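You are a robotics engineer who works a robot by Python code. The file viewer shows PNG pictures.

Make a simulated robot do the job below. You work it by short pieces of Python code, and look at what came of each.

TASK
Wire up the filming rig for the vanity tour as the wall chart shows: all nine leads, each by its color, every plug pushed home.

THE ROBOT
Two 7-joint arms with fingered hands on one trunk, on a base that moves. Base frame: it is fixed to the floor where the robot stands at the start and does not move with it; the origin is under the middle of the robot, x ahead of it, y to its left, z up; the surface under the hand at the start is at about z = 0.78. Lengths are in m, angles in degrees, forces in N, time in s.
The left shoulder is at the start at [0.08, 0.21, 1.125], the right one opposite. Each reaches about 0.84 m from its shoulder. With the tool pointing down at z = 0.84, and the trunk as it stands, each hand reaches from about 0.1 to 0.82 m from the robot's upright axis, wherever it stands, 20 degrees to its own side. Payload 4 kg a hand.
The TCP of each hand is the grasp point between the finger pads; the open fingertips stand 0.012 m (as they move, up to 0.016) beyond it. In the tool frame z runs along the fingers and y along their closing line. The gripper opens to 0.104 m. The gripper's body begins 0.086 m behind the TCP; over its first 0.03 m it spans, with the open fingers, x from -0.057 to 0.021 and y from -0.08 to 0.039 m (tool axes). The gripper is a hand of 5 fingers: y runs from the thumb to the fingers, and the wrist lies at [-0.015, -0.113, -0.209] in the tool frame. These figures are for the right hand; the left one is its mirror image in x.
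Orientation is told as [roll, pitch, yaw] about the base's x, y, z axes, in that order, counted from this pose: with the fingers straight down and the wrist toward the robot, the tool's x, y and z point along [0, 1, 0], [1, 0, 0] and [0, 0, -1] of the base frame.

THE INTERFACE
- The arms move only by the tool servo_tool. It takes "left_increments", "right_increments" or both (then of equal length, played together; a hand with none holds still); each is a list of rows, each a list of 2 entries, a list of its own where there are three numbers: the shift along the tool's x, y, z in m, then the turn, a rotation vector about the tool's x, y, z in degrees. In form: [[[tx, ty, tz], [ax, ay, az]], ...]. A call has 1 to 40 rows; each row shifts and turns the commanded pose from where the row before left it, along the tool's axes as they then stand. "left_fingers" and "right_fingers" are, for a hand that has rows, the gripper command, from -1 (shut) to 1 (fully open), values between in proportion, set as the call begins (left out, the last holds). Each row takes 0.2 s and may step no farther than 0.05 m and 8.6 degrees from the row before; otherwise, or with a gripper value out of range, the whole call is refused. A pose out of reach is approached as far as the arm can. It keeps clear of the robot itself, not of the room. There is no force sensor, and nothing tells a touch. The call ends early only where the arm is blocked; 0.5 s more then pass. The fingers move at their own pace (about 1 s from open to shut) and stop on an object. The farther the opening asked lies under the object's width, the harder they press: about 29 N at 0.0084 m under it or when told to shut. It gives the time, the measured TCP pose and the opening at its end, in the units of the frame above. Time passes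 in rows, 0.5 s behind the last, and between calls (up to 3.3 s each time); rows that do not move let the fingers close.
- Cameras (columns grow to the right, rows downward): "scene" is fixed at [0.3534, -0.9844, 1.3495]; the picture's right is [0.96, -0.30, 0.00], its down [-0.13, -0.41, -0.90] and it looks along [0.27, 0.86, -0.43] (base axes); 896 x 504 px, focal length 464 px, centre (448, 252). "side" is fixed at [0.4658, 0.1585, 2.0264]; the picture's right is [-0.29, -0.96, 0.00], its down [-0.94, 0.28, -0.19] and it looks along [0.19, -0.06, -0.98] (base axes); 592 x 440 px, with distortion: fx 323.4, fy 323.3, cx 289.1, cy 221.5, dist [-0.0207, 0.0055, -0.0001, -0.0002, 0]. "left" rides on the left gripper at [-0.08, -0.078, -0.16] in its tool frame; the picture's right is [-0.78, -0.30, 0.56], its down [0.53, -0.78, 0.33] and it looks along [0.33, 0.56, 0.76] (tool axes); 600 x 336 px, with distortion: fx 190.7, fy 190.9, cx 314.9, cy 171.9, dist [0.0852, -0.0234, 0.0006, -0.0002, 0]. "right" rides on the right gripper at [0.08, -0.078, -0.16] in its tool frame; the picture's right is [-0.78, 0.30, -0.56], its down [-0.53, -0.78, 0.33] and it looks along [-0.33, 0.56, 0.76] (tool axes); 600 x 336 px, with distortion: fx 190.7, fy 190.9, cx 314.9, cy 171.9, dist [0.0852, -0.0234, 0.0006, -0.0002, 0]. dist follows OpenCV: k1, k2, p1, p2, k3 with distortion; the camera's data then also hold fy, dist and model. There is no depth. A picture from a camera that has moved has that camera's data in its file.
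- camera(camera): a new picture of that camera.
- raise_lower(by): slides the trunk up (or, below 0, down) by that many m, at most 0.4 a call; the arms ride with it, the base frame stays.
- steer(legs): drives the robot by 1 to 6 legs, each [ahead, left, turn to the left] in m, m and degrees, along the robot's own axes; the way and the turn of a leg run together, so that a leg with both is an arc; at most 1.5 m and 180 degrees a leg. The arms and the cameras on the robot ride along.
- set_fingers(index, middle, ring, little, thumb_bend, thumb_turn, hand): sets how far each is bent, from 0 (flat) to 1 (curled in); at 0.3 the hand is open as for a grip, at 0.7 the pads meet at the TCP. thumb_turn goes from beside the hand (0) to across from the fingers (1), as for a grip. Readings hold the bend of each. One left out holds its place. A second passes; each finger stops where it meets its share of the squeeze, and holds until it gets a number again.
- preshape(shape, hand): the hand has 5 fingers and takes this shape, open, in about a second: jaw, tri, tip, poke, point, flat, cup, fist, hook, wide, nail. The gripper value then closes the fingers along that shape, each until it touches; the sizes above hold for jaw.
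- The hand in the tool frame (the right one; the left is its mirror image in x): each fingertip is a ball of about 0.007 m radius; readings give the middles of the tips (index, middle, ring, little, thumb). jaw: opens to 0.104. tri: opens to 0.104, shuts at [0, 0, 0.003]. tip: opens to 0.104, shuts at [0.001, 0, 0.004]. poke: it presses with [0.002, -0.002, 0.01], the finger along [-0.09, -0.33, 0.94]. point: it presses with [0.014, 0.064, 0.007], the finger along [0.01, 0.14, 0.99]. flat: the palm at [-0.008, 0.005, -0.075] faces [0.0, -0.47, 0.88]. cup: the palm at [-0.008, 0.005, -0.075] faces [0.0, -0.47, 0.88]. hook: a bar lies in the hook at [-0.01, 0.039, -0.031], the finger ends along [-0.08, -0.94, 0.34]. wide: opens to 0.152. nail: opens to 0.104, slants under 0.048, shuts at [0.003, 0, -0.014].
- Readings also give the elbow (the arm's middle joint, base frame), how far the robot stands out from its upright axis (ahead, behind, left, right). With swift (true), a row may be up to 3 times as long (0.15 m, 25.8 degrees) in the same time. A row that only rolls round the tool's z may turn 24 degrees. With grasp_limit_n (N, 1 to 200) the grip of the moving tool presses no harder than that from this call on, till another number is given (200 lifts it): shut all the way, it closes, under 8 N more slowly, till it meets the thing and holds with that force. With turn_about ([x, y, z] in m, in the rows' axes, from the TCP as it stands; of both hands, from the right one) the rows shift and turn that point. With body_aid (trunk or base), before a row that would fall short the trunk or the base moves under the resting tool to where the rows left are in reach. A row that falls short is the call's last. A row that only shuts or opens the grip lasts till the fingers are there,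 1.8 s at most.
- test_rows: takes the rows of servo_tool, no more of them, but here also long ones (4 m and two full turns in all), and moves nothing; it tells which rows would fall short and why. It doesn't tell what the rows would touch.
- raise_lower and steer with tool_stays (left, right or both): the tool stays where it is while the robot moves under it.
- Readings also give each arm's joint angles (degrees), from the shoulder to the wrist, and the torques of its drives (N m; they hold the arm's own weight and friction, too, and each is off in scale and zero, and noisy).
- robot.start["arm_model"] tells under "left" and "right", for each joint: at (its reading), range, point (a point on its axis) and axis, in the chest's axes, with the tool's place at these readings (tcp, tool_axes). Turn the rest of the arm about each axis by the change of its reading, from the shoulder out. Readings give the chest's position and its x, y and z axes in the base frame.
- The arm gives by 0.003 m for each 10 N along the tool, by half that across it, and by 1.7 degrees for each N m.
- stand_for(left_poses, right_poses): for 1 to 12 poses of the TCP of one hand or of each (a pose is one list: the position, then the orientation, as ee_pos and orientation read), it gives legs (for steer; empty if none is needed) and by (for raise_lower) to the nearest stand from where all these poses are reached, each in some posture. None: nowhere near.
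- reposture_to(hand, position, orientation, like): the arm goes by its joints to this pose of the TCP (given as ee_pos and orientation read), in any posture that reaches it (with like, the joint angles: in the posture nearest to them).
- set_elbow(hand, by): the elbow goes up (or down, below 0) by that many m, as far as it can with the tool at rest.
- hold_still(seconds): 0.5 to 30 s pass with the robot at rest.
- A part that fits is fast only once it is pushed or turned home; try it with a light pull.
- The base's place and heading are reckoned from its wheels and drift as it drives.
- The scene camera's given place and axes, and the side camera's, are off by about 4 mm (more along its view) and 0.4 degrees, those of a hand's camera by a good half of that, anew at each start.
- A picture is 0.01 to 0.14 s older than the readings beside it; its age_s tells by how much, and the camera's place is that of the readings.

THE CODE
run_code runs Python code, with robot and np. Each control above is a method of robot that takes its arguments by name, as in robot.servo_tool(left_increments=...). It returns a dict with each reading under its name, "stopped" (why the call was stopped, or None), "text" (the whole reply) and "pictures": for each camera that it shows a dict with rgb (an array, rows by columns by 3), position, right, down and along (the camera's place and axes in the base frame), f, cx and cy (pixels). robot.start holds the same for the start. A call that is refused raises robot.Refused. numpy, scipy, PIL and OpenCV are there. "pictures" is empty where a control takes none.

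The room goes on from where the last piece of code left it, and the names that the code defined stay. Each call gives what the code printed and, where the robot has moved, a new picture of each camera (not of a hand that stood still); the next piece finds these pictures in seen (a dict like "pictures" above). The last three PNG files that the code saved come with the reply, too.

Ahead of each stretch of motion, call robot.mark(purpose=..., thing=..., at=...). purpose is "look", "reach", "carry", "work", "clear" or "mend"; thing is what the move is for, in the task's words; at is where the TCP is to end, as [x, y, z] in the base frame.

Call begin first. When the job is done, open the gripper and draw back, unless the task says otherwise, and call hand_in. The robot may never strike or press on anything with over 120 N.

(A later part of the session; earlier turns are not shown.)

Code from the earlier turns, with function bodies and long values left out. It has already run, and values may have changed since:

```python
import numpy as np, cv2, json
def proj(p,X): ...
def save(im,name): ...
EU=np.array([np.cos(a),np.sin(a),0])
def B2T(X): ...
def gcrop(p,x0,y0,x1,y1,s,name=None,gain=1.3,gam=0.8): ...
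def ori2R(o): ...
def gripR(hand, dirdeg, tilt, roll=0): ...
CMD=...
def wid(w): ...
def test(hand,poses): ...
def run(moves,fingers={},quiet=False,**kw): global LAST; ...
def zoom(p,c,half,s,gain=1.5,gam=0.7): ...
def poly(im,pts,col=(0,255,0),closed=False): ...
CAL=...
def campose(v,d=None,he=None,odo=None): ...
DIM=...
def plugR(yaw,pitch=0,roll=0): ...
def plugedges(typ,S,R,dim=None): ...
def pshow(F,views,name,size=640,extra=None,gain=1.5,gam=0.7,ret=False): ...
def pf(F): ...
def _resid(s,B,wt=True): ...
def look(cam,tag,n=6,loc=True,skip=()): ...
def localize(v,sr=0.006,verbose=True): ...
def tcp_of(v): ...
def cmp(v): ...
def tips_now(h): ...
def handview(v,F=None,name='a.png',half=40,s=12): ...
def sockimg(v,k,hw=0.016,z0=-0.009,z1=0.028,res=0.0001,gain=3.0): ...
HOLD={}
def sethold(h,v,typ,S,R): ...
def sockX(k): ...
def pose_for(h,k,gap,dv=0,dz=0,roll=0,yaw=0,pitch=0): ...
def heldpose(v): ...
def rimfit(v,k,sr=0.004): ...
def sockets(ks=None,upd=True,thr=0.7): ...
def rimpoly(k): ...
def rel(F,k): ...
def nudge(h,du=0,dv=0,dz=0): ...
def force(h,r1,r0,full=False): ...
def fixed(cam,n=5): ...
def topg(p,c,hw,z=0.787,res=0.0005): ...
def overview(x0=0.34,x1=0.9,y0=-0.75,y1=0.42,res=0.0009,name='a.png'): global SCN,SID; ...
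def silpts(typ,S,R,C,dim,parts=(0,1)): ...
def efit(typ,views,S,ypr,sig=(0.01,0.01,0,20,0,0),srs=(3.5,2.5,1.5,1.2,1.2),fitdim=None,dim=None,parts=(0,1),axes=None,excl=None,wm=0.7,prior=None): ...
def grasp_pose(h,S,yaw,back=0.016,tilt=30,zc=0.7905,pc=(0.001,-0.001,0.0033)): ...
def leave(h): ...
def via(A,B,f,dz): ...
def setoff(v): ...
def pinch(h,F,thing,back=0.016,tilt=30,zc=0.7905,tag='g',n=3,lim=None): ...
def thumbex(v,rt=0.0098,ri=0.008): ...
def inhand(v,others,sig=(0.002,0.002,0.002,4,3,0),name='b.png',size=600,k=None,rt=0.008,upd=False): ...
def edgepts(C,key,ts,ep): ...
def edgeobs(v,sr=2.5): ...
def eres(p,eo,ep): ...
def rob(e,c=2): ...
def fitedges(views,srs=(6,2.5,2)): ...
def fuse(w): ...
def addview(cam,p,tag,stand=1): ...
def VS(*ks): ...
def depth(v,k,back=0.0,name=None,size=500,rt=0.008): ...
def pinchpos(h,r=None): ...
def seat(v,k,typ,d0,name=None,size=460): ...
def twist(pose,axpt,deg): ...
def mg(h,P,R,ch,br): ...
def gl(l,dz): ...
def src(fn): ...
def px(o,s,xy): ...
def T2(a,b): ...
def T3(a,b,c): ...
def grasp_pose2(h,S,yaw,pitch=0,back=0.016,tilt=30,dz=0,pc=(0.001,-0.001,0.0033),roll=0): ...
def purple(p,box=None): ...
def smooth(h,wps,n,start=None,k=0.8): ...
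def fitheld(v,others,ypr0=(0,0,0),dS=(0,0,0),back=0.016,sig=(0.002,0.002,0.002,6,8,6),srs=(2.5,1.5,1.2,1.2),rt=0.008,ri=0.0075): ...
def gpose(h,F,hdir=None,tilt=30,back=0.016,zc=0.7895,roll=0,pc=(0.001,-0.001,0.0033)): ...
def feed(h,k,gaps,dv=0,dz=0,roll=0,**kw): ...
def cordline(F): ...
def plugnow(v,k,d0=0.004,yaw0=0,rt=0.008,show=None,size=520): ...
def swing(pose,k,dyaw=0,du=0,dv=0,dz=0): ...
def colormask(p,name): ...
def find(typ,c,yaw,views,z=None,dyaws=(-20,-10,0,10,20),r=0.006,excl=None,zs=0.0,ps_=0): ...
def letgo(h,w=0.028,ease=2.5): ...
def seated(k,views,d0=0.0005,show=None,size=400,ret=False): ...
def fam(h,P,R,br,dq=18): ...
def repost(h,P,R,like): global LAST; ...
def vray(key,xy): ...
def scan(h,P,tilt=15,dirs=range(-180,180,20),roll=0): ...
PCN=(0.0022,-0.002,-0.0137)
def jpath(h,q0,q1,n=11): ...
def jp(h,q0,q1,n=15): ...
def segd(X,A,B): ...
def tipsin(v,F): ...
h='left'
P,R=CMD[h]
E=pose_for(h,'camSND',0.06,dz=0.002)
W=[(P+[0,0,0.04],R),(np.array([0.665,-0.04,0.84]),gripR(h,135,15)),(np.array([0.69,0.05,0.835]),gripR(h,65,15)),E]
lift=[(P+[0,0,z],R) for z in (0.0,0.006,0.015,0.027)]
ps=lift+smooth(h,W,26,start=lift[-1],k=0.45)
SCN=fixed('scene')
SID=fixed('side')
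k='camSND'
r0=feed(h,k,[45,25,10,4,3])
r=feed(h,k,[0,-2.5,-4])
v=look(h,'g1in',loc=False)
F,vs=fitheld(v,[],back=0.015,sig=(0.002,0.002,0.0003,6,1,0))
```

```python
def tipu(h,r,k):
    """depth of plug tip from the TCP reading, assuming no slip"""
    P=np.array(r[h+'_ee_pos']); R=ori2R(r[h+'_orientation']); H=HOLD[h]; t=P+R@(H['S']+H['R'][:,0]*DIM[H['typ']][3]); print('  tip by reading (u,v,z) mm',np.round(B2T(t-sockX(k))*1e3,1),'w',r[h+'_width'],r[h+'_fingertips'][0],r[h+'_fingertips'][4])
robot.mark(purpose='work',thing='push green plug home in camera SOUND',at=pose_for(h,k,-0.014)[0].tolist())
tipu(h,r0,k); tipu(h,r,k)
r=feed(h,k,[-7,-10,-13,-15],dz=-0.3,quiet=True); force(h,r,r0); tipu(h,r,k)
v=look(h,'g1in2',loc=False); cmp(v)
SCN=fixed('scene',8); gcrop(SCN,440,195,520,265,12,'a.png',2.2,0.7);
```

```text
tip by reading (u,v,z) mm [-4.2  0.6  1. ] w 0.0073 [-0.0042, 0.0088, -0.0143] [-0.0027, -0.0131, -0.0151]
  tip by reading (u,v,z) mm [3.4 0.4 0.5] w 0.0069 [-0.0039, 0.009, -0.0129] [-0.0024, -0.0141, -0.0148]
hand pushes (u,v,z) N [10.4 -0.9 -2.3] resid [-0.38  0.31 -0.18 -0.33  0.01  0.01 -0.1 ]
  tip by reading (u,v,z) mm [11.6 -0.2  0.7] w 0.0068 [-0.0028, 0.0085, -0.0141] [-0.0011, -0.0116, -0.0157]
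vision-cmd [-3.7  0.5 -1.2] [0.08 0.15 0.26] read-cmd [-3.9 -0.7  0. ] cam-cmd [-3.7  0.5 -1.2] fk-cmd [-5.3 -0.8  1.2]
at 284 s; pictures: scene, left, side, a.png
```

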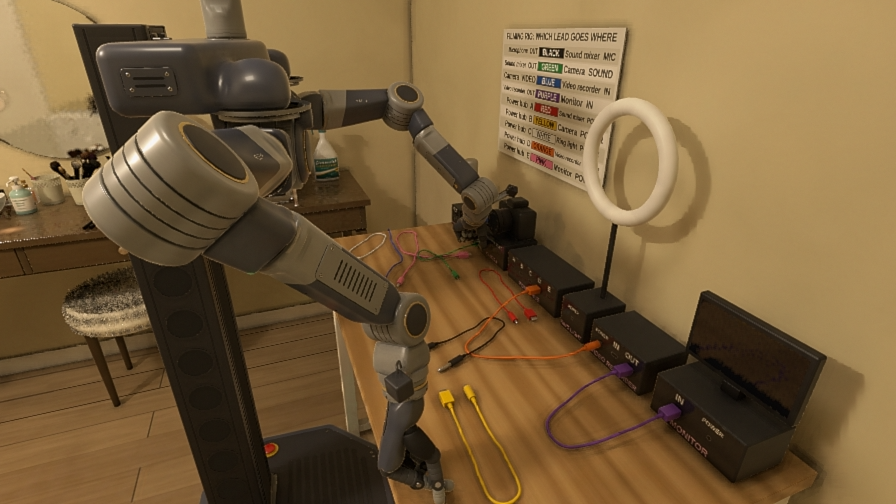

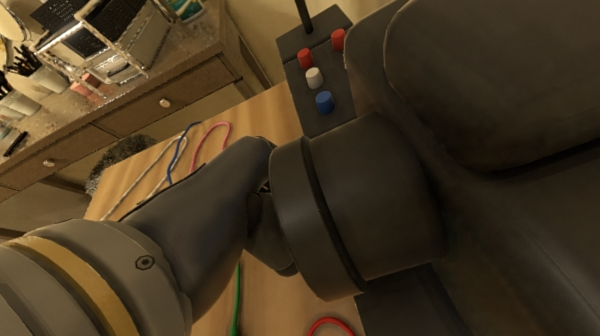

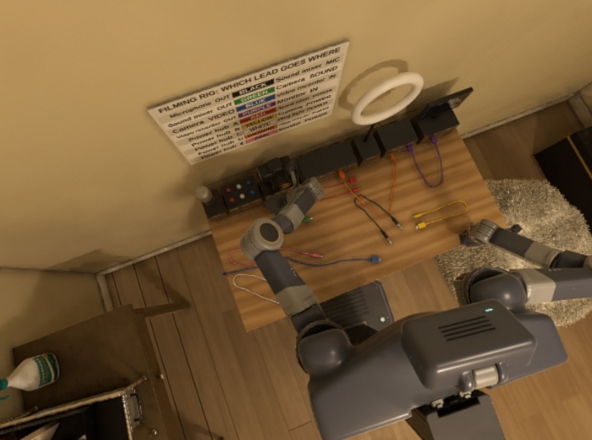

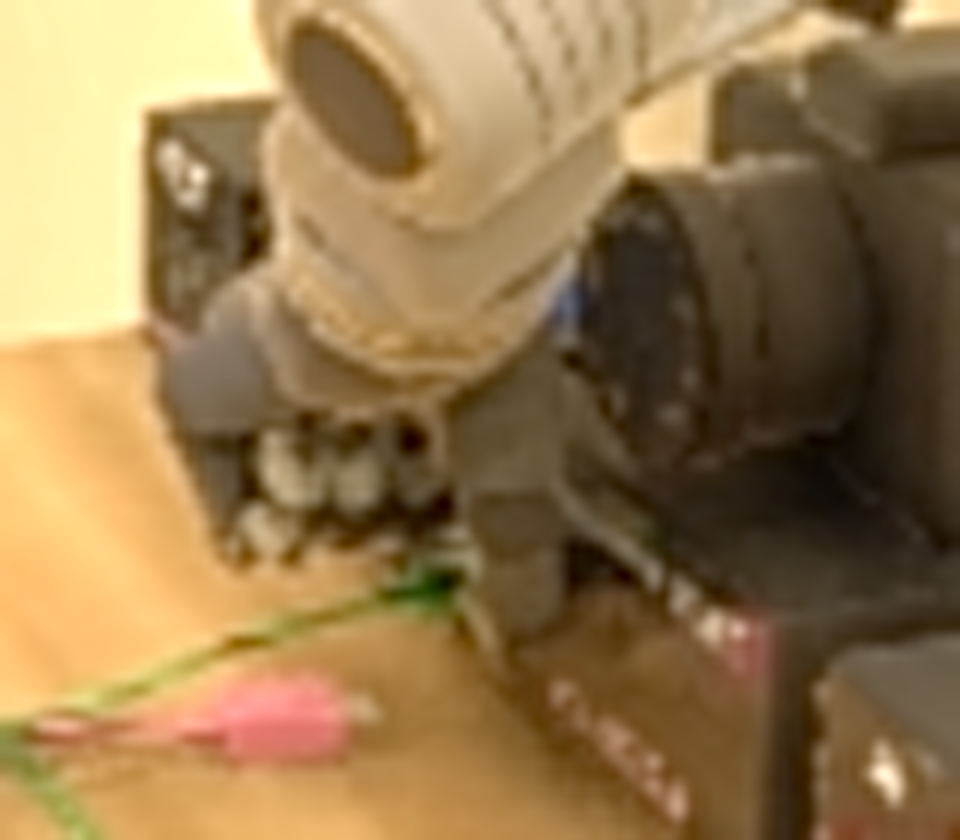

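```python
r=feed(h,k,[-17.5,-20,-20],dz=-0.3,quiet=True); force(h,r,r0); tipu(h,r,k)
v=look(h,'g1in3',loc=False); cmp(v)
```

```text
hand pushes (u,v,z) N [11.9 -0.1 -3.6] resid [ 0.02  0.73  0.13 -0.8   0.1   0.01 -0.21]
  tip by reading (u,v,z) mm [14.8 -0.7  1. ] w 0.0068 [-0.0033, 0.0082, -0.013] [-0.0011, -0.0116, -0.0157]
vision-cmd [-4.3 -0.2 -1.1] [0.16 0.08 0.2 ] read-cmd [-5.6 -1.2  0.3] cam-cmd [-4.3 -0.2 -1.1] fk-cmd [-5.4 -1.1  2.1]
at 285 s; pictures: scene, left, side
```

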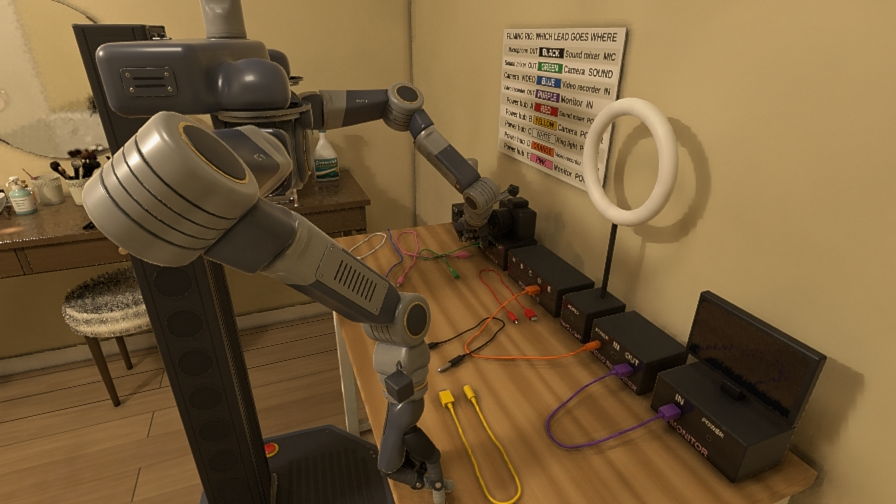

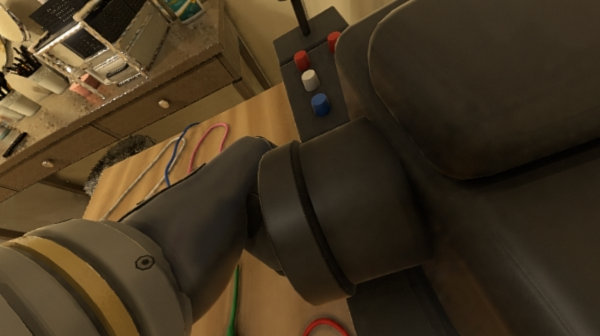

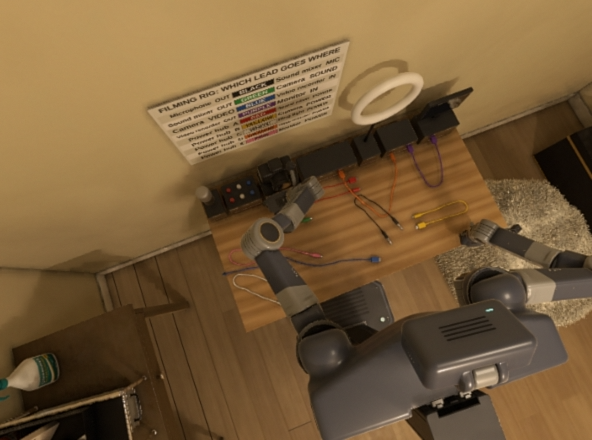

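```python
S1=SCN; S2=fixed('scene',10)
ims=[]
for p in (S1,S2):
    c=proj(p,sockX(k)-0.025*EU)[0]; im,f,o=zoom(p,c,(16,16),20,2.4,0.7); raw=im.copy()
    for g,col in ((0,(0,255,255)),(0.005,(255,0,255))):
        for e in plugedges('j35',sockX(k)-g*EU,plugR(CAL['ang'],0,0))[:1]: poly(im,f(proj(p,e)),col)
    ims.append(np.vstack([raw,im]))
save(np.hstack(ims),'a.png')
# greenness profile along the axis
for p in (S1,S2):
    us=np.arange(-0.07,-0.01,0.002); out=[]
    for u in us:
        X=np.array([sockX(k)+u*EU+[0,0,z] for z in np.linspace(-0.014,0.008,23)]); uv=proj(p,X).astype(np.float32)
        c=cv2.remap(p['f32'],uv[None,:,0],uv[None,:,1],cv2.INTER_CUBIC)[0]; out.append(np.clip((c[:,1]-c[:,0])/(c[:,1]+c[:,0])+0.13,0,1).sum())
    print(np.round(out,1))
```

```text
[0.2 0.3 0.2 0.1 0.  0.  0.  0.  0.  0.  0.  0.1 0.2 0.2 0.4 0.8 1.3 2.2 2.9 3.5 4.1 3.8 2.5 0.9 0.7 0.6 0.3 0.  0.  0. ]
[0.  0.  0.  0.  0.  0.  0.  0.  0.  0.  0.  0.  0.  0.2 0.3 0.5 0.8 1.3 1.9 2.6 3.8 4.6 4.9 5.4 4.5 2.6 1.4 1.  0.5 0.1]
at 285 s; pictures: a.png
```

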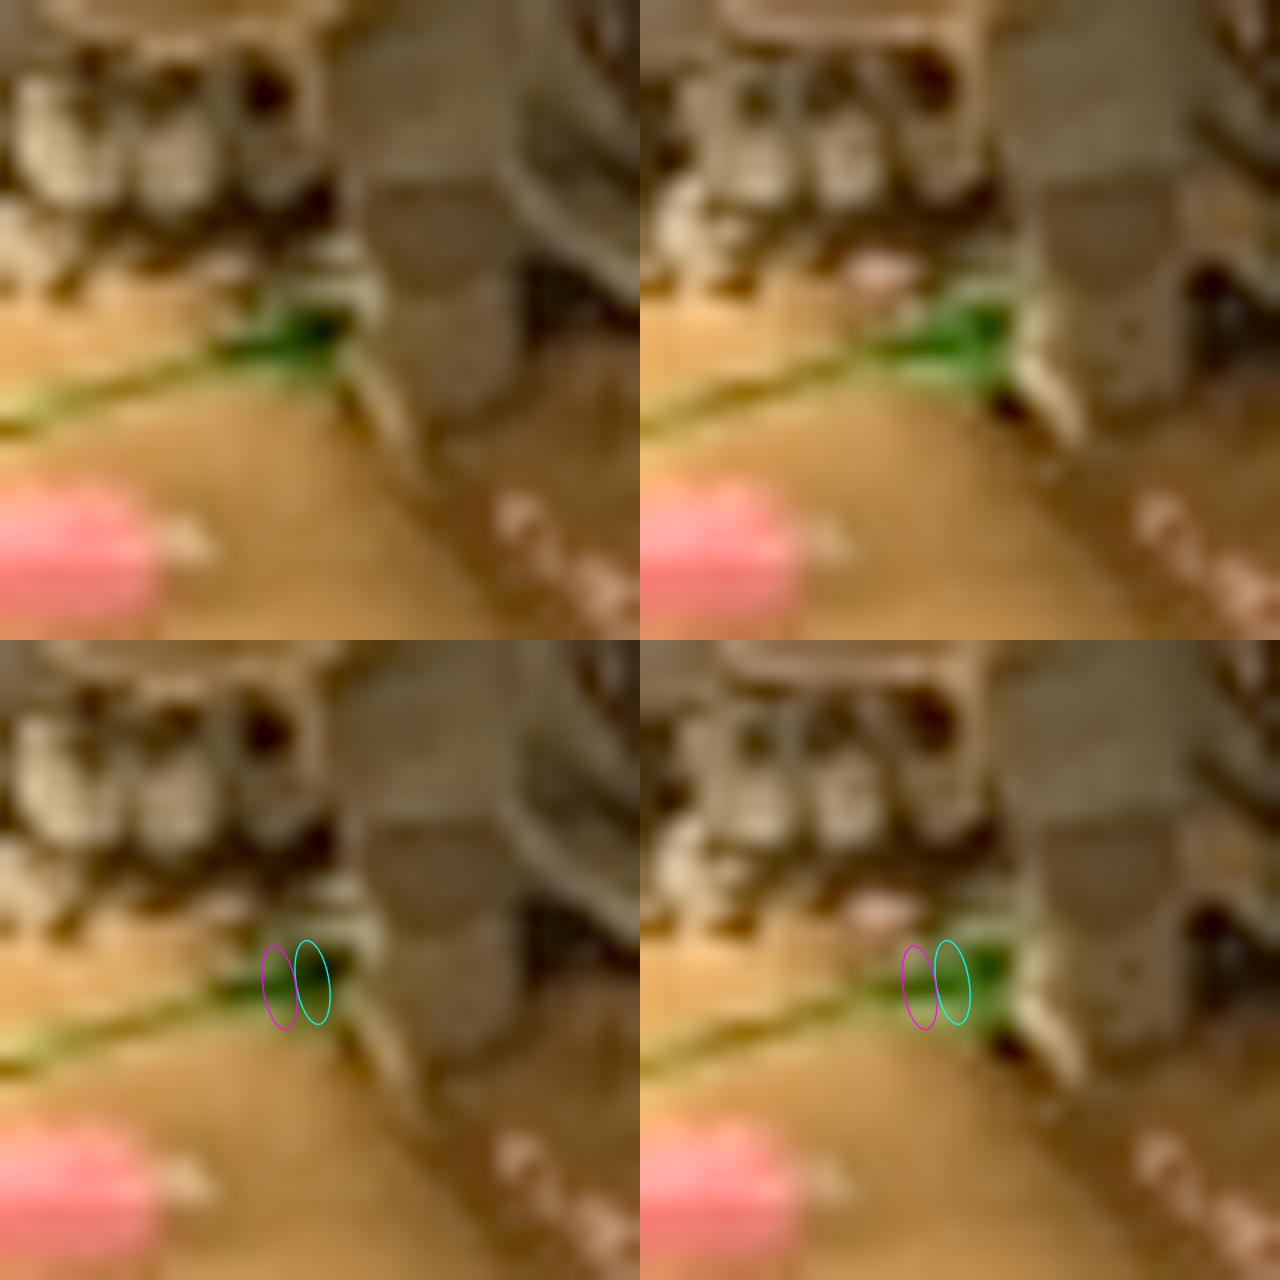

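```python
def gprof(p,k,col='g'):
    us=np.arange(-0.05,-0.018,0.002); out=[]
    for u in us:
        X=np.array([sockX(k)+u*EU+[0,0,z] for z in np.linspace(-0.014,0.008,23)]); uv=proj(p,X).astype(np.float32)
        c=cv2.remap(p['f32'],uv[None,:,0],uv[None,:,1],cv2.INTER_CUBIC)[0]; out.append(np.clip((c[:,1]-c[:,0])/(c[:,1]+c[:,0])+0.13,0,1).sum())
    print(np.round(out,1))
r=feed(h,k,[-22,-23.5,-23.5],dz=0.2,dv=0.3,quiet=True); force(h,r,r0); tipu(h,r,k)
v=look(h,'g1in4',loc=False); cmp(v); S3=fixed('scene',10)
for p in (S1,S2,S3): gprof(p,k)
ims=[]
for p in (S2,S3):
    c=proj(p,sockX(k)-0.025*EU)[0]; im,f,o=zoom(p,c,(16,16),16,2.4,0.7); ims.append(im)
save(np.hstack(ims),'a.png')
```

```text
hand pushes (u,v,z) N [14.5  0.4 -1.8] resid [-0.05  0.82 -0.19 -0.21  0.03 -0.01 -0.13]
  tip by reading (u,v,z) mm [17.5 -0.4  1.1] w 0.0069 [-0.0032, 0.0085, -0.014] [0.0003, -0.0125, -0.0157]
vision-cmd [-6.6 -0.9 -1.3] [0.06 0.2  0.26] read-cmd [-6.5 -1.3 -0.1] cam-cmd [-6.6 -0.9 -1.3] fk-cmd [-8.5 -0.9  2.1]
[0.  0.1 0.2 0.2 0.4 0.8 1.3 2.2 2.9 3.5 4.1 3.8 2.5 0.9 0.7 0.6]
[0.  0.  0.  0.2 0.3 0.5 0.8 1.3 1.9 2.6 3.8 4.6 4.9 5.4 4.5 2.6]
[0.1 0.1 0.1 0.1 0.2 0.2 0.4 0.8 1.3 1.7 2.7 3.8 4.5 5.3 5.2 4.1]
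at 285 s; pictures: scene, side, a.png
```

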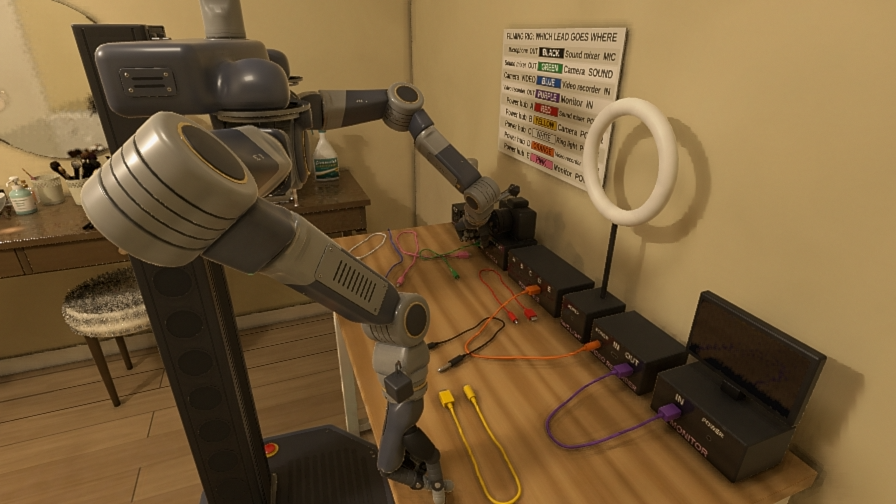

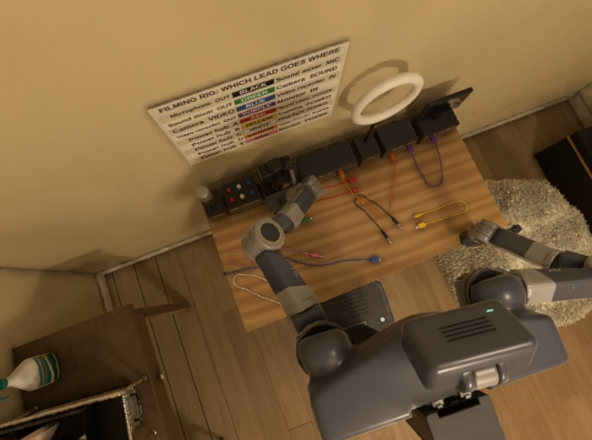

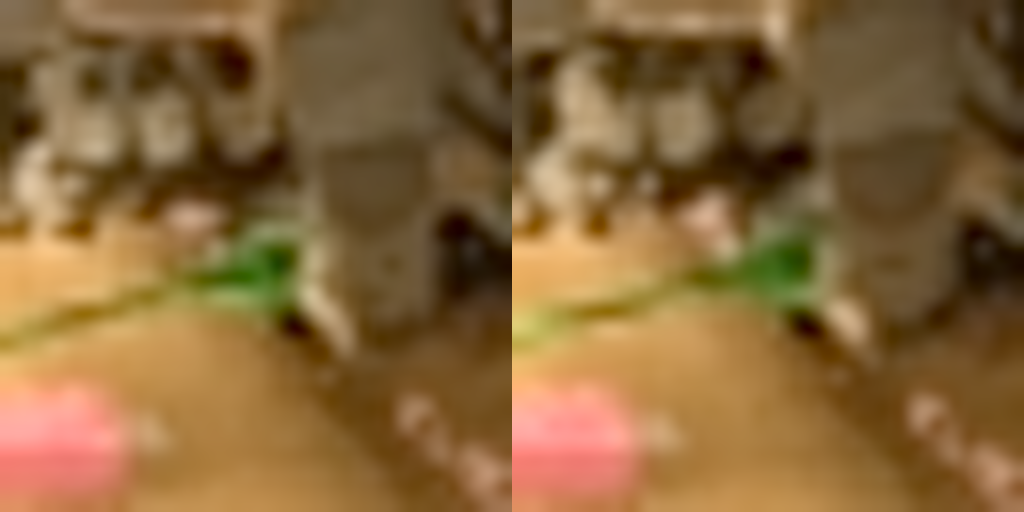

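```python
r=feed(h,k,[-25.5,-25.5],dz=0.2,dv=0.3,quiet=True); force(h,r,r0); tipu(h,r,k)
S4=fixed('scene',10)
for p in (S3,S4): gprof(p,k)
```

```text
hand pushes (u,v,z) N [15.4  0.1 -0.7] resid [ 0.62  1.32  0.21 -0.54  0.13 -0.04 -0.22]
  tip by reading (u,v,z) mm [18.  -0.5  1. ] w 0.0071 [-0.0032, 0.0085, -0.014] [-0.0003, -0.0125, -0.0151]
[0.1 0.1 0.1 0.1 0.2 0.2 0.4 0.8 1.3 1.7 2.7 3.8 4.5 5.3 5.2 4.1]
[0.3 0.3 0.3 0.3 0.2 0.2 0.1 0.4 1.1 1.7 2.9 4.1 4.8 5.5 5.7 5.5]
at 286 s; pictures: scene, side
```

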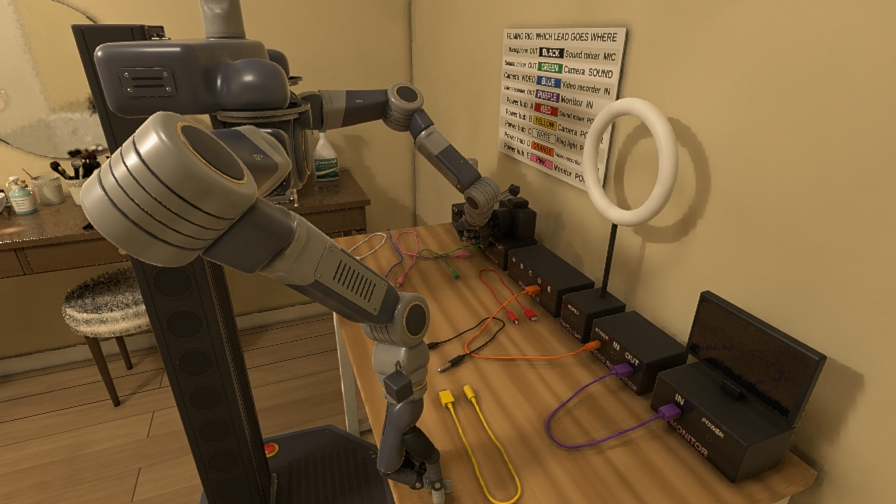

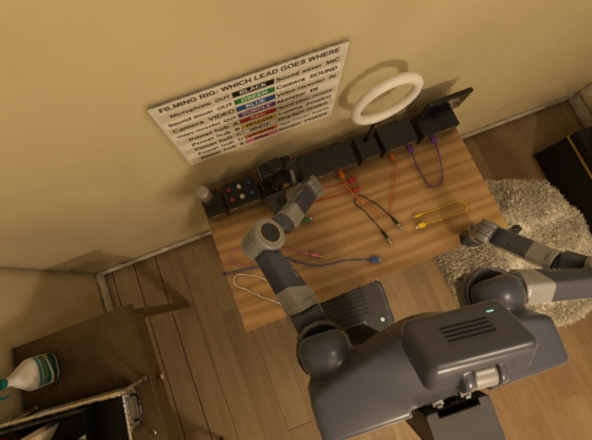

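```python
r=feed(h,k,[-19,-13.5,-13.5],dz=0.2,dv=0,quiet=True); force(h,r,r0); tipu(h,r,k)
S5=fixed('scene',10); gprof(S5,k)
overview(0.45,0.85,-0.25,0.40,0.0006)
```

```text
hand pushes (u,v,z) N [-1.   1.2 -0.9] resid [-0.01  0.29  0.1  -0.46  0.15 -0.01  0.01]
  tip by reading (u,v,z) mm [14.2 -0.5  2.2] w 0.0072 [-0.0032, 0.0085, -0.0139] [-0.0029, -0.0136, -0.0153]
[0.1 0.1 0.2 0.3 0.3 0.4 0.5 0.7 1.  1.5 2.5 3.5 4.1 4.9 5.2 4.3]
at 287 s; pictures: scene, left, side, a.png
```

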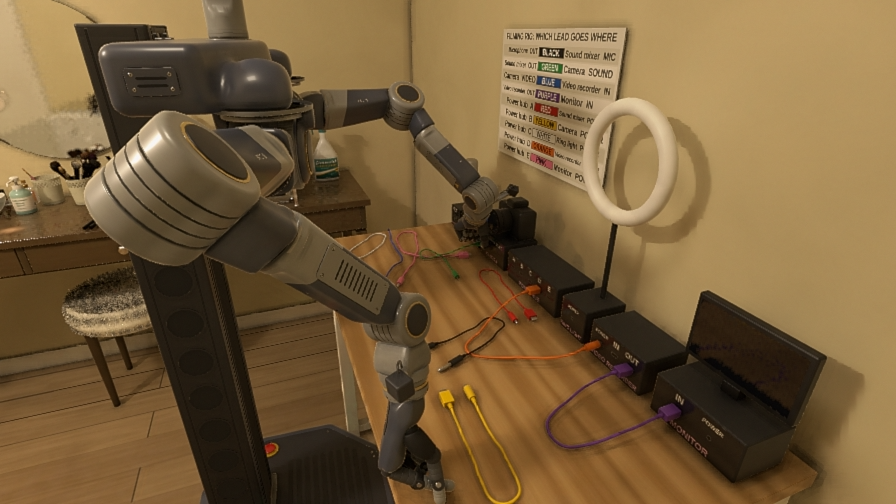

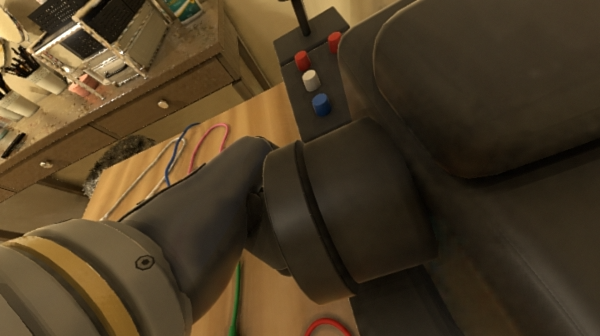

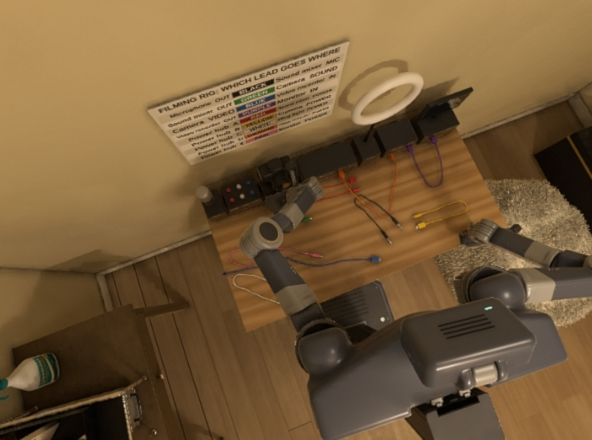

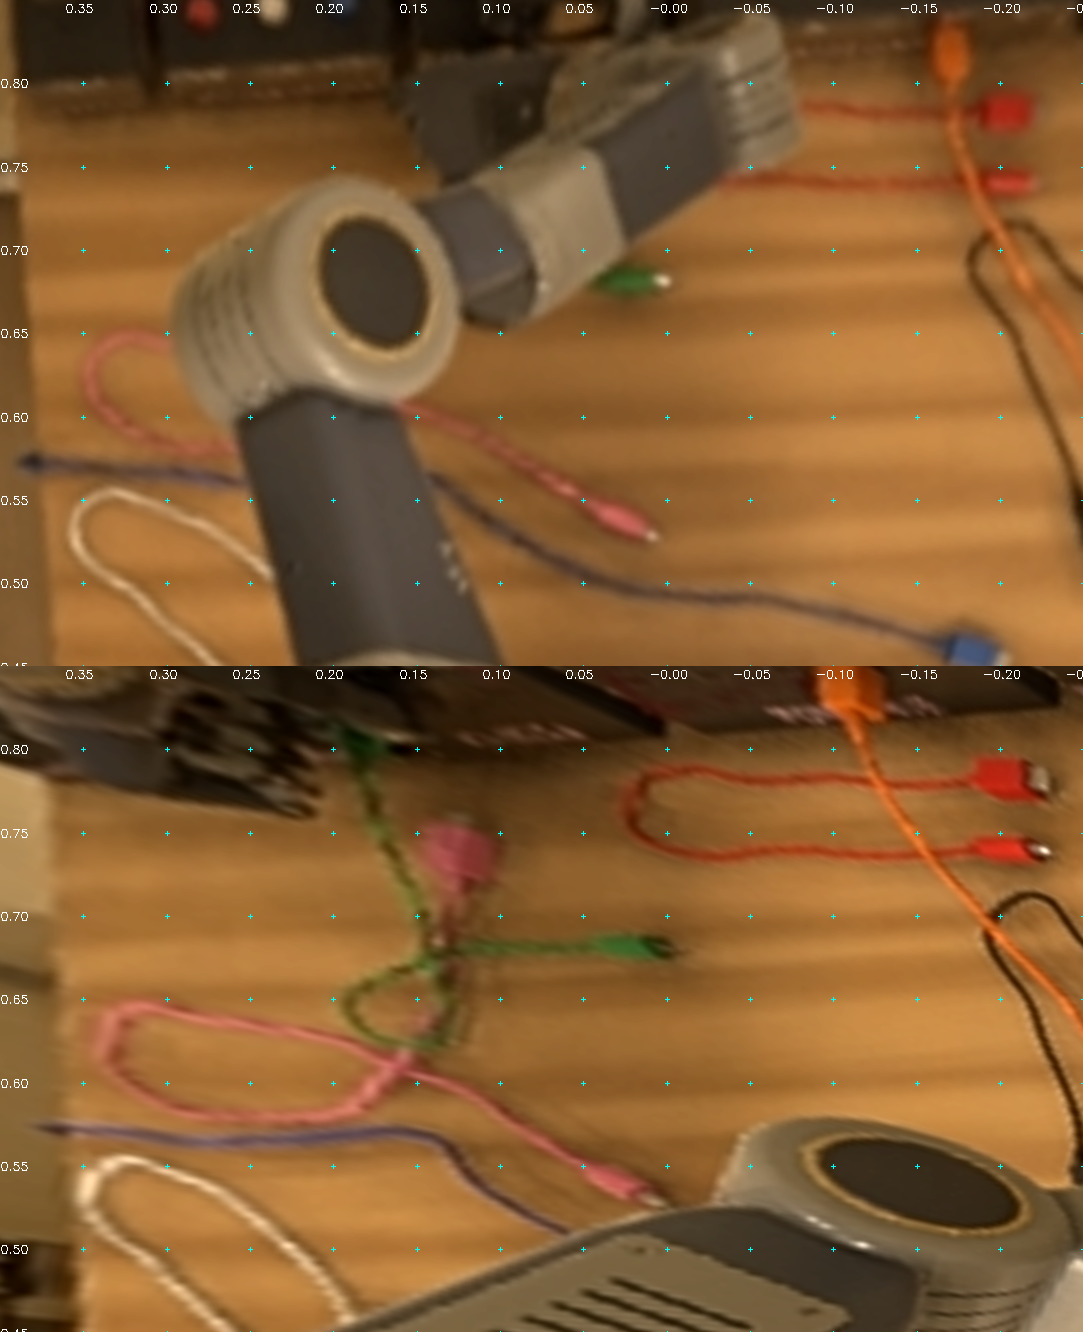

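```python
vs=[('scene',SCN),('side',SID)]
G2=find('j35',(0.681,0.012),-90,vs,dyaws=(-8,0,8),r=0.004); pf(G2)
ch=np.array(r['chest position'])
for d in (-90,-80,-70):
  for tl in (15,10):
    P,R=gpose(h,G2,hdir=d,tilt=tl,back=0.015,zc=0.7875,pc=PCN); print(d,tl,mg(h,P,R,ch,1))
P,R=gpose(h,G2,hdir=-80,tilt=15,back=0.015,zc=0.7875,pc=PCN); fam(h,P,R,1,12)
pshow(G2,vs,'a.png',300)
```

```text
j35 S [0.6815 0.0071 0.787 ] ypr [-91.3   0.    0. ] dim [28.  11.8 11.8 14.   3.5  3.5] sd [0.73 1.52 0.  ] [2.8 0.  0. ] 0.32
-90 15 1[101, -162, 49, -106]
-90 10 1[101, -163, 48, -77]
-80 15 -2[102, -166, 50, -54]
-80 10 3[101, -160, 52, -46]
-70 15 3[102, -160, 54, -26]
-70 10 9[101, -154, 59, -38]
[-88  37 108 102 169  57 164] [ 0.29 -0.06  0.96] -5
[-74  61 120 102 166  51 133] [ 0.36 -0.14  1.06] -2
[-61  77 132 102 167  46 107] [ 0.43 -0.14  1.14] -3
[-49  88 144 102 170  43  83] [ 0.49 -0.11  1.2 ] -6
[  24   88 -144  102 -167   47  -32] [0.57 0.26 1.2 ] -3
[  37   77 -132  102 -166   50  -54] [0.53 0.31 1.14] -2
[  50   61 -120  102 -168   55  -79] [0.46 0.34 1.06] -3
[  63   37 -108  102 -173   59 -109] [0.37 0.3  0.96] -8
[  92    5 -108  102  179   61 -147] [0.28 0.15 0.9 ] -14
[ 106    3 -120  102  178   61 -150] [0.28 0.14 0.9 ] -14
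at 287 s; pictures: a.png
```

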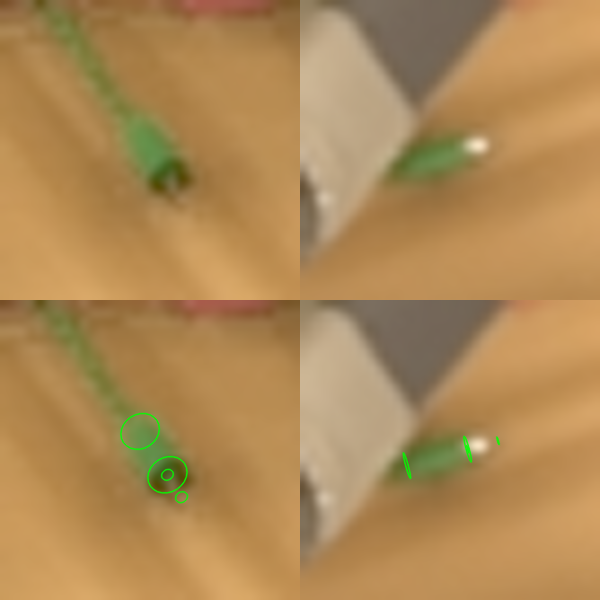

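```python
print(r['trunk travel left (down, up)'])
RD=dict(S=np.array([0.7414,-0.2184,0.7866]),R=plugR(-90,0,0),ypr=np.array([-90.,0,0]))
for nm,F_ in (('g2',G2),('redDC',RD)):
  for dz in (-0.15,-0.08,0,0.08,0.15):
    out=[]
    for d,ro in ((-88,0),(-88,-8),(-88,8),(-78,0),(-78,-8),(-78,8)):
        P,R=gpose(h,F_,hdir=d,tilt=15,back=0.015,zc=0.7875,pc=PCN,roll=ro); out.append(mg(h,P,R,ch+[0,0,dz],1))
    print(nm,dz,out)
  P,R=gpose(h,F_,hdir=-90,tilt=15,back=0.015,zc=0.7875,pc=PCN); print(' q6<0:',mg(h,P,R,ch,-1))
for kk,ro in (('mixOUT',0),('mixPOW',-25),('mixPOW',25),('mixMIC',25),('mixMIC',-25),('mic',0),('camPOW',-25),('camPOW',25)):
    P=sockX(kk)-0.013*EU-[0,0,0.012]; R=gripR(h,4.3,15,ro); print(kk,ro,mg(h,P,R,ch,1),mg(h,P,R,ch,-1),'thumb-side dz',np.round(-R[2,1],2))
P=sockX('camVID')-0.015*EU; R=gripR(h,4.3,28,0); print('camVID',mg(h,P,R,ch,1),mg(h,P,R,ch,-1))
for kk in 'ABC':
    P=sockX(kk)-0.015*EU; R=gripR(h,4.3,28,0); print(kk,'left',mg(h,P,R,ch,1),mg(h,P,R,ch,-1),'right',mg('right',P,gripR('right',4.3,28,0),ch,1))
```

```text
[-0.575, 0.265]
g2 -0.15 ['26[117, -137, 54, -86]', '34[112, -123, 58, -98]', '10[121, -154, 59, -86]', '25[118, -138, 58, -65]', '33[114, -128, 65, -84]', '11[121, -152, 58, -44]']
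g2 -0.08 ['12[111, -151, 53, -88]', '29[107, -135, 50, -91]', '-3[114, -168, 56, -92]', '11[112, -153, 54, -55]', '26[109, -138, 51, -69]', '0[114, -165, 57, -25]']
g2 0 ['0[101, -164, 50, -103]', '16[98, -147, 45, -91]', '-11[102, 176, 49, -35]', '-1[102, -166, 50, -41]', '13[99, -151, 44, -57]', '-10[103, 174, 59, -83]']
g2 0.08 ['-7[87, -172, 43, -135]', '7[85, -156, 40, -97]', '-1[88, 165, 44, -49]', '-10[88, 175, 46, -138]', '2[86, -161, 42, -61]', '1[88, 162, 39, -117]']
g2 0.15 ['-5[72, 170, 33, -36]', '2[71, -161, 33, -108]', '10[72, 153, 34, -54]', '-6[73, 170, 36, -108]', '-4[72, -169, 35, -60]', '12[72, 151, 37, -77]']
 q6<0: 39[101, 17, -52, 59]
redDC -0.15 ['33[82, -131, 64, -79]', '39[77, -122, 66, -89]', '27[86, -136, 61, -64]', '32[80, -131, 72, -69]', '39[76, -124, 72, -77]', '30[83, -134, 69, -57]']
redDC -0.08 ['29[77, -134, 55, -70]', '39[73, -123, 55, -82]', '21[80, -141, 54, -52]', '30[75, -133, 62, -60]', '38[72, -125, 61, -71]', '23[77, -140, 65, -51]']
redDC 0 ['22[68, -142, 47, -64]', '33[64, -129, 46, -79]', '14[70, -149, 49, -45]', '24[66, -139, 55, -55]', '33[63, -130, 53, -67]', '17[67, -146, 59, -45]']
redDC 0.08 ['18[53, -146, 39, -57]', '29[49, -134, 38, -79]', '14[55, 150, 40, -113]', '21[51, -142, 46, -50]', '28[49, -136, 45, -67]', '22[51, 141, 47, -97]']
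redDC 0.15 ['17[34, -147, 29, -56]', '27[30, -130, 28, -83]', '28[34, 135, 28, -95]', '21[31, -141, 36, -51]', '26[29, -127, 33, -68]', '28[30, 135, 38, -76]']
 q6<0: 57[68, 17, -58, 86]
mixOUT 0 29[72, -131, 85, -29] 24[72, 43, -89, 148] thumb-side dz -0.0
mixPOW -25 40[76, -123, 74, -39] 33[76, 51, -78, 138] thumb-side dz 0.42
mixPOW 25 15[54, -127, 100, -23] 15[54, 53, -100, 157] thumb-side dz -0.42
mixMIC 25 18[61, -136, 96, -26] 17[61, 44, -96, 154] thumb-side dz -0.42
mixMIC -25 42[74, -122, 70, -50] 42[74, 58, -70, 130] thumb-side dz 0.42
mic 0 28[71, -136, 76, -40] 35[71, 39, -79, 136] thumb-side dz -0.0
camPOW -25 39[73, -116, 73, -24] 26[73, 42, -87, 145] thumb-side dz 0.42
camPOW 25 15[35, -109, 99, -25] 15[35, 71, -99, 155] thumb-side dz -0.42
camVID 25[65, -122, 90, -2] 11[65, -20, -104, 138]
A left 25[49, -114, 90, -4] 16[49, -41, -99, 137] right 27[36, -112, 87, -12]
B left 25[39, -111, 90, -7] 17[39, -39, -98, 143] right 27[46, -116, 87, -9]
C left 21[23, -107, 89, -13] 20[23, -38, -95, 149] right 27[54, -119, 86, -8]
at 287 s; pictures: none, as the robot has not moved
```

```python
r=feed(h,k,[-10.5,-10.5],dz=0.0,dv=0,quiet=True); force(h,r,r0); tipu(h,r,k); gprof(fixed('scene',10),k)
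Pg,Rg=gpose(h,G2,hdir=-85,tilt=14,back=0.015,zc=0.7875,pc=PCN,roll=-5); print(mg(h,Pg,Rg,ch,1))
P,R=nudge(h,3); st=(P,R)
W=[(P-0.012*EU+[0,0,0.025],R),(np.array([0.72,0.08,0.85]),gripR(h,-35,15,-2)),(Pg+[0,0,0.04],Rg)]
ps=[(P,R)]*2+smooth(h,W,14,start=st,k=0.6)+[(Pg+[0,0,0.02],Rg),(Pg,Rg)]; print(len(ps),test(h,ps))
```

```text
hand pushes (u,v,z) N [-5.3  0.4 -0.9] resid [-0.39 -0.48  0.12 -0.52  0.06  0.04  0.  ]
  tip by reading (u,v,z) mm [12.5 -0.8  1.3] w 0.0066 [-0.0032, 0.0085, -0.0139] [-0.0039, -0.013, -0.0148]
[0.1 0.2 0.2 0.3 0.3 0.3 0.4 0.7 1.1 1.8 2.8 4.2 5.  6.6 7.2 5.6]
8[100, -155, 46, -74]
23 every row is in reach
left fingertips at the last pose, as now bent (base frame): [[0.693, 0.021, 0.788], [0.684, 0.044, 0.83], [0.68, 0.061, 0.833], [0.679, 0.074, 0.835], [0.671, 0.02, 0.791]]
at 288 s; pictures: scene, side
```

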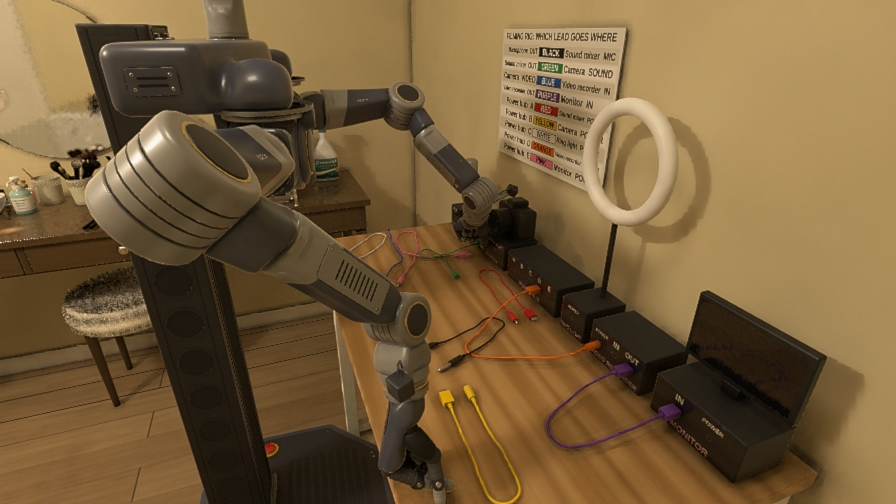

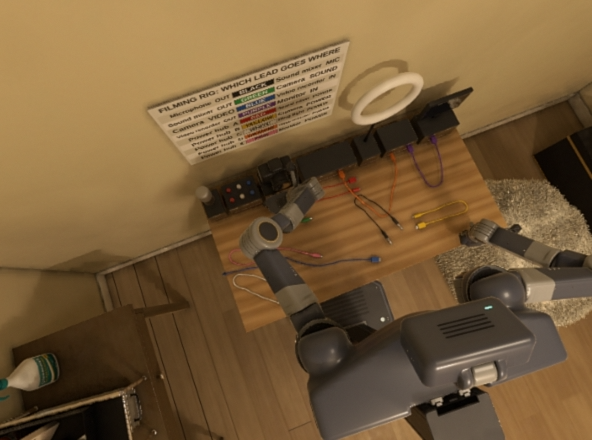

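```python
P,R=nudge(h,3)
robot.mark(purpose='clear',thing='green plug in camera SOUND',at=(P-0.012*EU+[0,0,0.025]).tolist())
r=run({h:[(P,R)]*2},{h:wid(0.028)},quiet=True)
robot.mark(purpose='reach',thing='green lead, second plug',at=Pg.tolist())
W=[(P-0.012*EU+[0,0,0.025],R),(np.array([0.72,0.08,0.845]),gripR(h,-35,15,-2)),(Pg+[0,0,0.03],Rg)]
r=run({h:smooth(h,W,14,k=0.6)},{h:wid(0.026)})
v=look(h,'g2h'); cmp(v); SCN=fixed('scene',8)
G2=efit('j35',[(h,campose(v)),('scene',SCN)],G2['S'],G2['ypr'],sig=(0.004,0.004,0.0003,6,0,0),excl={h:thumbex(v,0.008)}); pf(G2); tipsin(v,G2)
handview(v,G2,'a.png',45,7)
seated('camSND',[('scene',SCN)],show='b.png')
```

```text
left t 292.9 stop None pos [0.6836 0.021  0.8042] err mm [ 0.3 -0.  -0.3] rot err [-0.21  0.08  0.12] w 0.026
   q [35.9, 85.4, -130.4, 103.4, -152.3, 43.2, -63.0] elbow [0.537, 0.3166, 1.189] chest [0.2241, -0.0833, 1.2033] tips [-0.002, 0.0196, -0.0136] [-0.0032, -0.0214, -0.015]
loc left g2h ['mixMIC', 'mixOUT', 'mixPOW', 'camSND', 'camPOW', 'camVID', 'A', 'B', 'C', 'nHub1', 'nHub2'] rms 0.06 d [-0.2  0.5 -0.6] [-0.05  0.03 -0.04] sd [0.27 0.22 0.29]
vision-cmd [-0.1 -0.5 -1.4] [-0.2   0.1   0.11] read-cmd [ 0.3 -0.  -0.3] cam-cmd [ 0.1 -0.8 -0.7] fk-cmd [-1.8 -2.1  1.2]
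j35 S [0.6823 0.0074 0.787 ] ypr [-90.4   0.    0. ] dim [28.  11.8 11.8 14.   3.5  3.5] sd [0.19 0.46 0.3 ] [0.8 0.  0. ] 0.32
tips in plug frame [[-16.4, 21.3, 28.0], [-11.7, -19.1, 33.3]]
camSND shoulder gap mm 0.9 +- 1.7 sc 0.21 tip-socket (u,v,z) mm [13.08  0.08  0.14] yaw,pitch,roll [-0.2 -0.4  0. ]
at 293 s; pictures: scene, left, side, a.png, b.png
```

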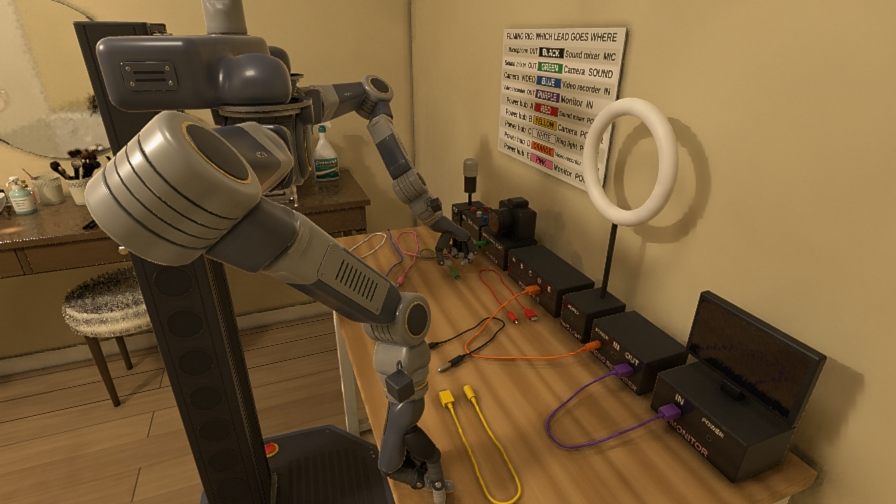

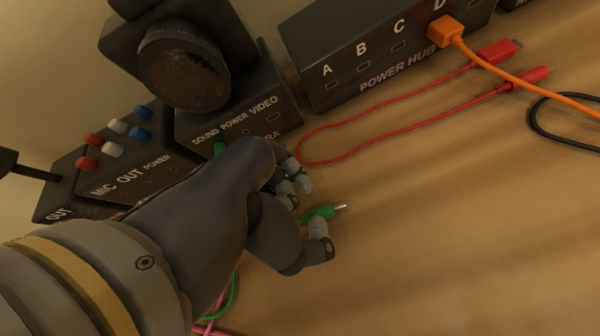

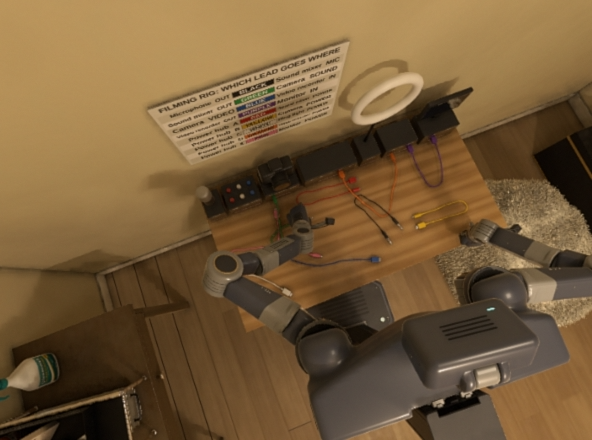

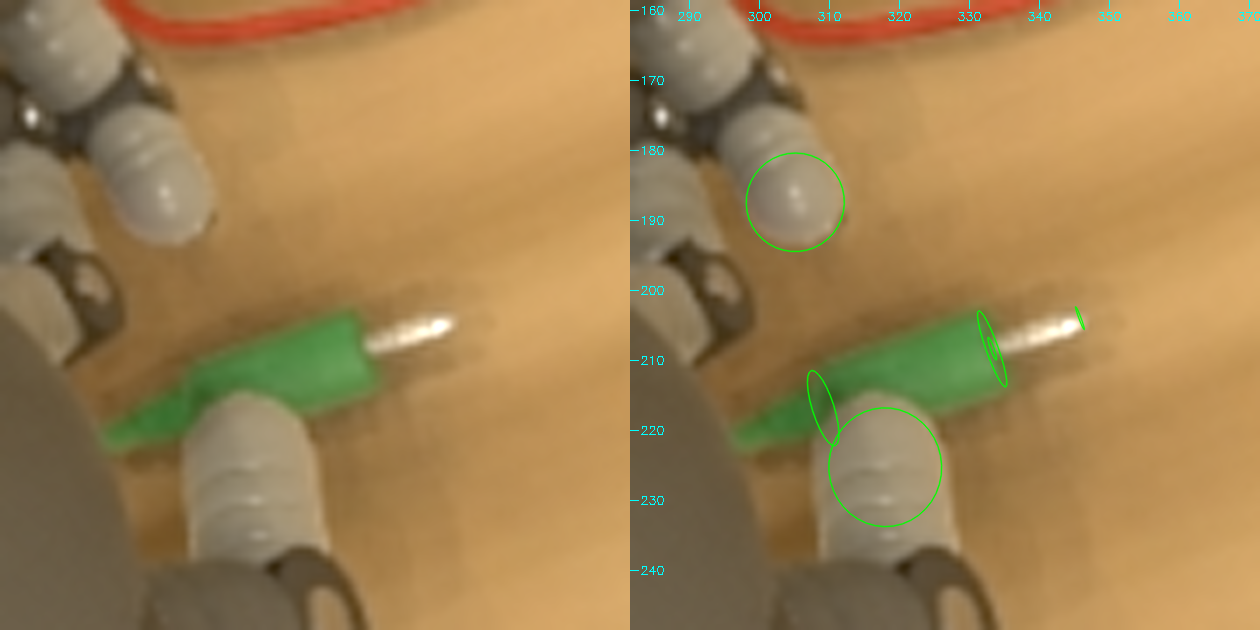

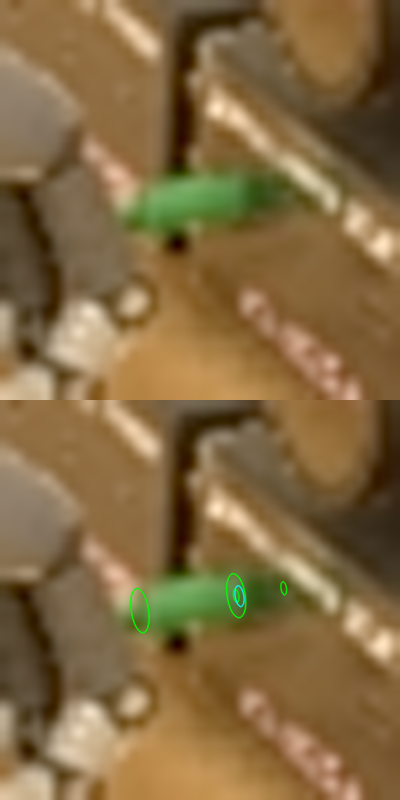

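```python
PCN=(0.0034,-0.0022,-0.0148)
setoff(v)
Pg,Rg=gpose(h,G2,hdir=-88,tilt=14,back=0.0155,zc=0.7873,pc=PCN,roll=-2.5); print(Pg-CMD[h][0],mg(h,Pg,Rg,ch,1))
r=run({h:smooth(h,[(Pg,Rg)],3)})
if not r['stopped']:
    r=run({h:[(Pg,Rg)]*3},{h:-1},grasp_limit_n=5)
    v=look(h,'g2g'); cmp(v)
    F=efit('j35',[(h,campose(v))],np.r_[G2['S'][:2],0.7866],G2['ypr'],sig=(0.004,0.004,0,6,0,0),excl={h:thumbex(v,0.008)}); pf(F); tipsin(v,F)
    handview(v,F,'a.png',45,6)
```

```text
[ 0.0008  0.0022 -0.0311] 5[100, -159, 48, -89]
left t 294.1 stop None pos [0.6832 0.0229 0.7735] err mm [-0.8 -0.4  0. ] rot err [-0.11  0.2  -0.2 ] w 0.026
   q [40.7, 76.0, -129.2, 99.9, -160.8, 42.6, -69.8] elbow [0.5136, 0.3316, 1.142] chest [0.2239, -0.0829, 1.2011] tips [-0.002, 0.0196, -0.0136] [-0.0032, -0.0214, -0.015]
left t 295.8 stop None pos [0.683  0.0225 0.7738] err mm [-1.  -0.8  0.3] rot err [-0.11  0.3  -0.2 ] w 0.007
   q [40.7, 76.0, -129.2, 99.9, -160.7, 42.6, -69.8] elbow [0.5136, 0.3316, 1.142] chest [0.224, -0.083, 1.2011] tips [-0.0026, 0.0104, -0.0134] [-0.0032, -0.0142, -0.0158]
loc left g2g ['mixMIC', 'mixOUT', 'mixPOW', 'camSND', 'camPOW', 'camVID', 'A', 'B', 'nMix2', 'nHub1', 'nHub2'] rms 0.10 d [-0.3  0.5 -0.4] [-0.07 -0.01  0.01] sd [0.23 0.2  0.3 ]
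vision-cmd [-0.2 -0.7 -1.1] [-0.13  0.24 -0.16] read-cmd [-1.  -0.8  0.3] cam-cmd [ 0.1 -1.  -0.7] fk-cmd [-1.7 -1.6  1.5]
j35 S [0.6823 0.0078 0.7866] ypr [-91.8   0.    0. ] dim [28.  11.8 11.8 14.   3.5  3.5] sd [0.17 0.4  0.  ] [0.9 0.  0. ] 0.32
tips in plug frame [[-16.2, 12.1, -1.1], [-14.6, -12.3, 2.6]]
at 296 s; pictures: scene, left, side, a.png
```

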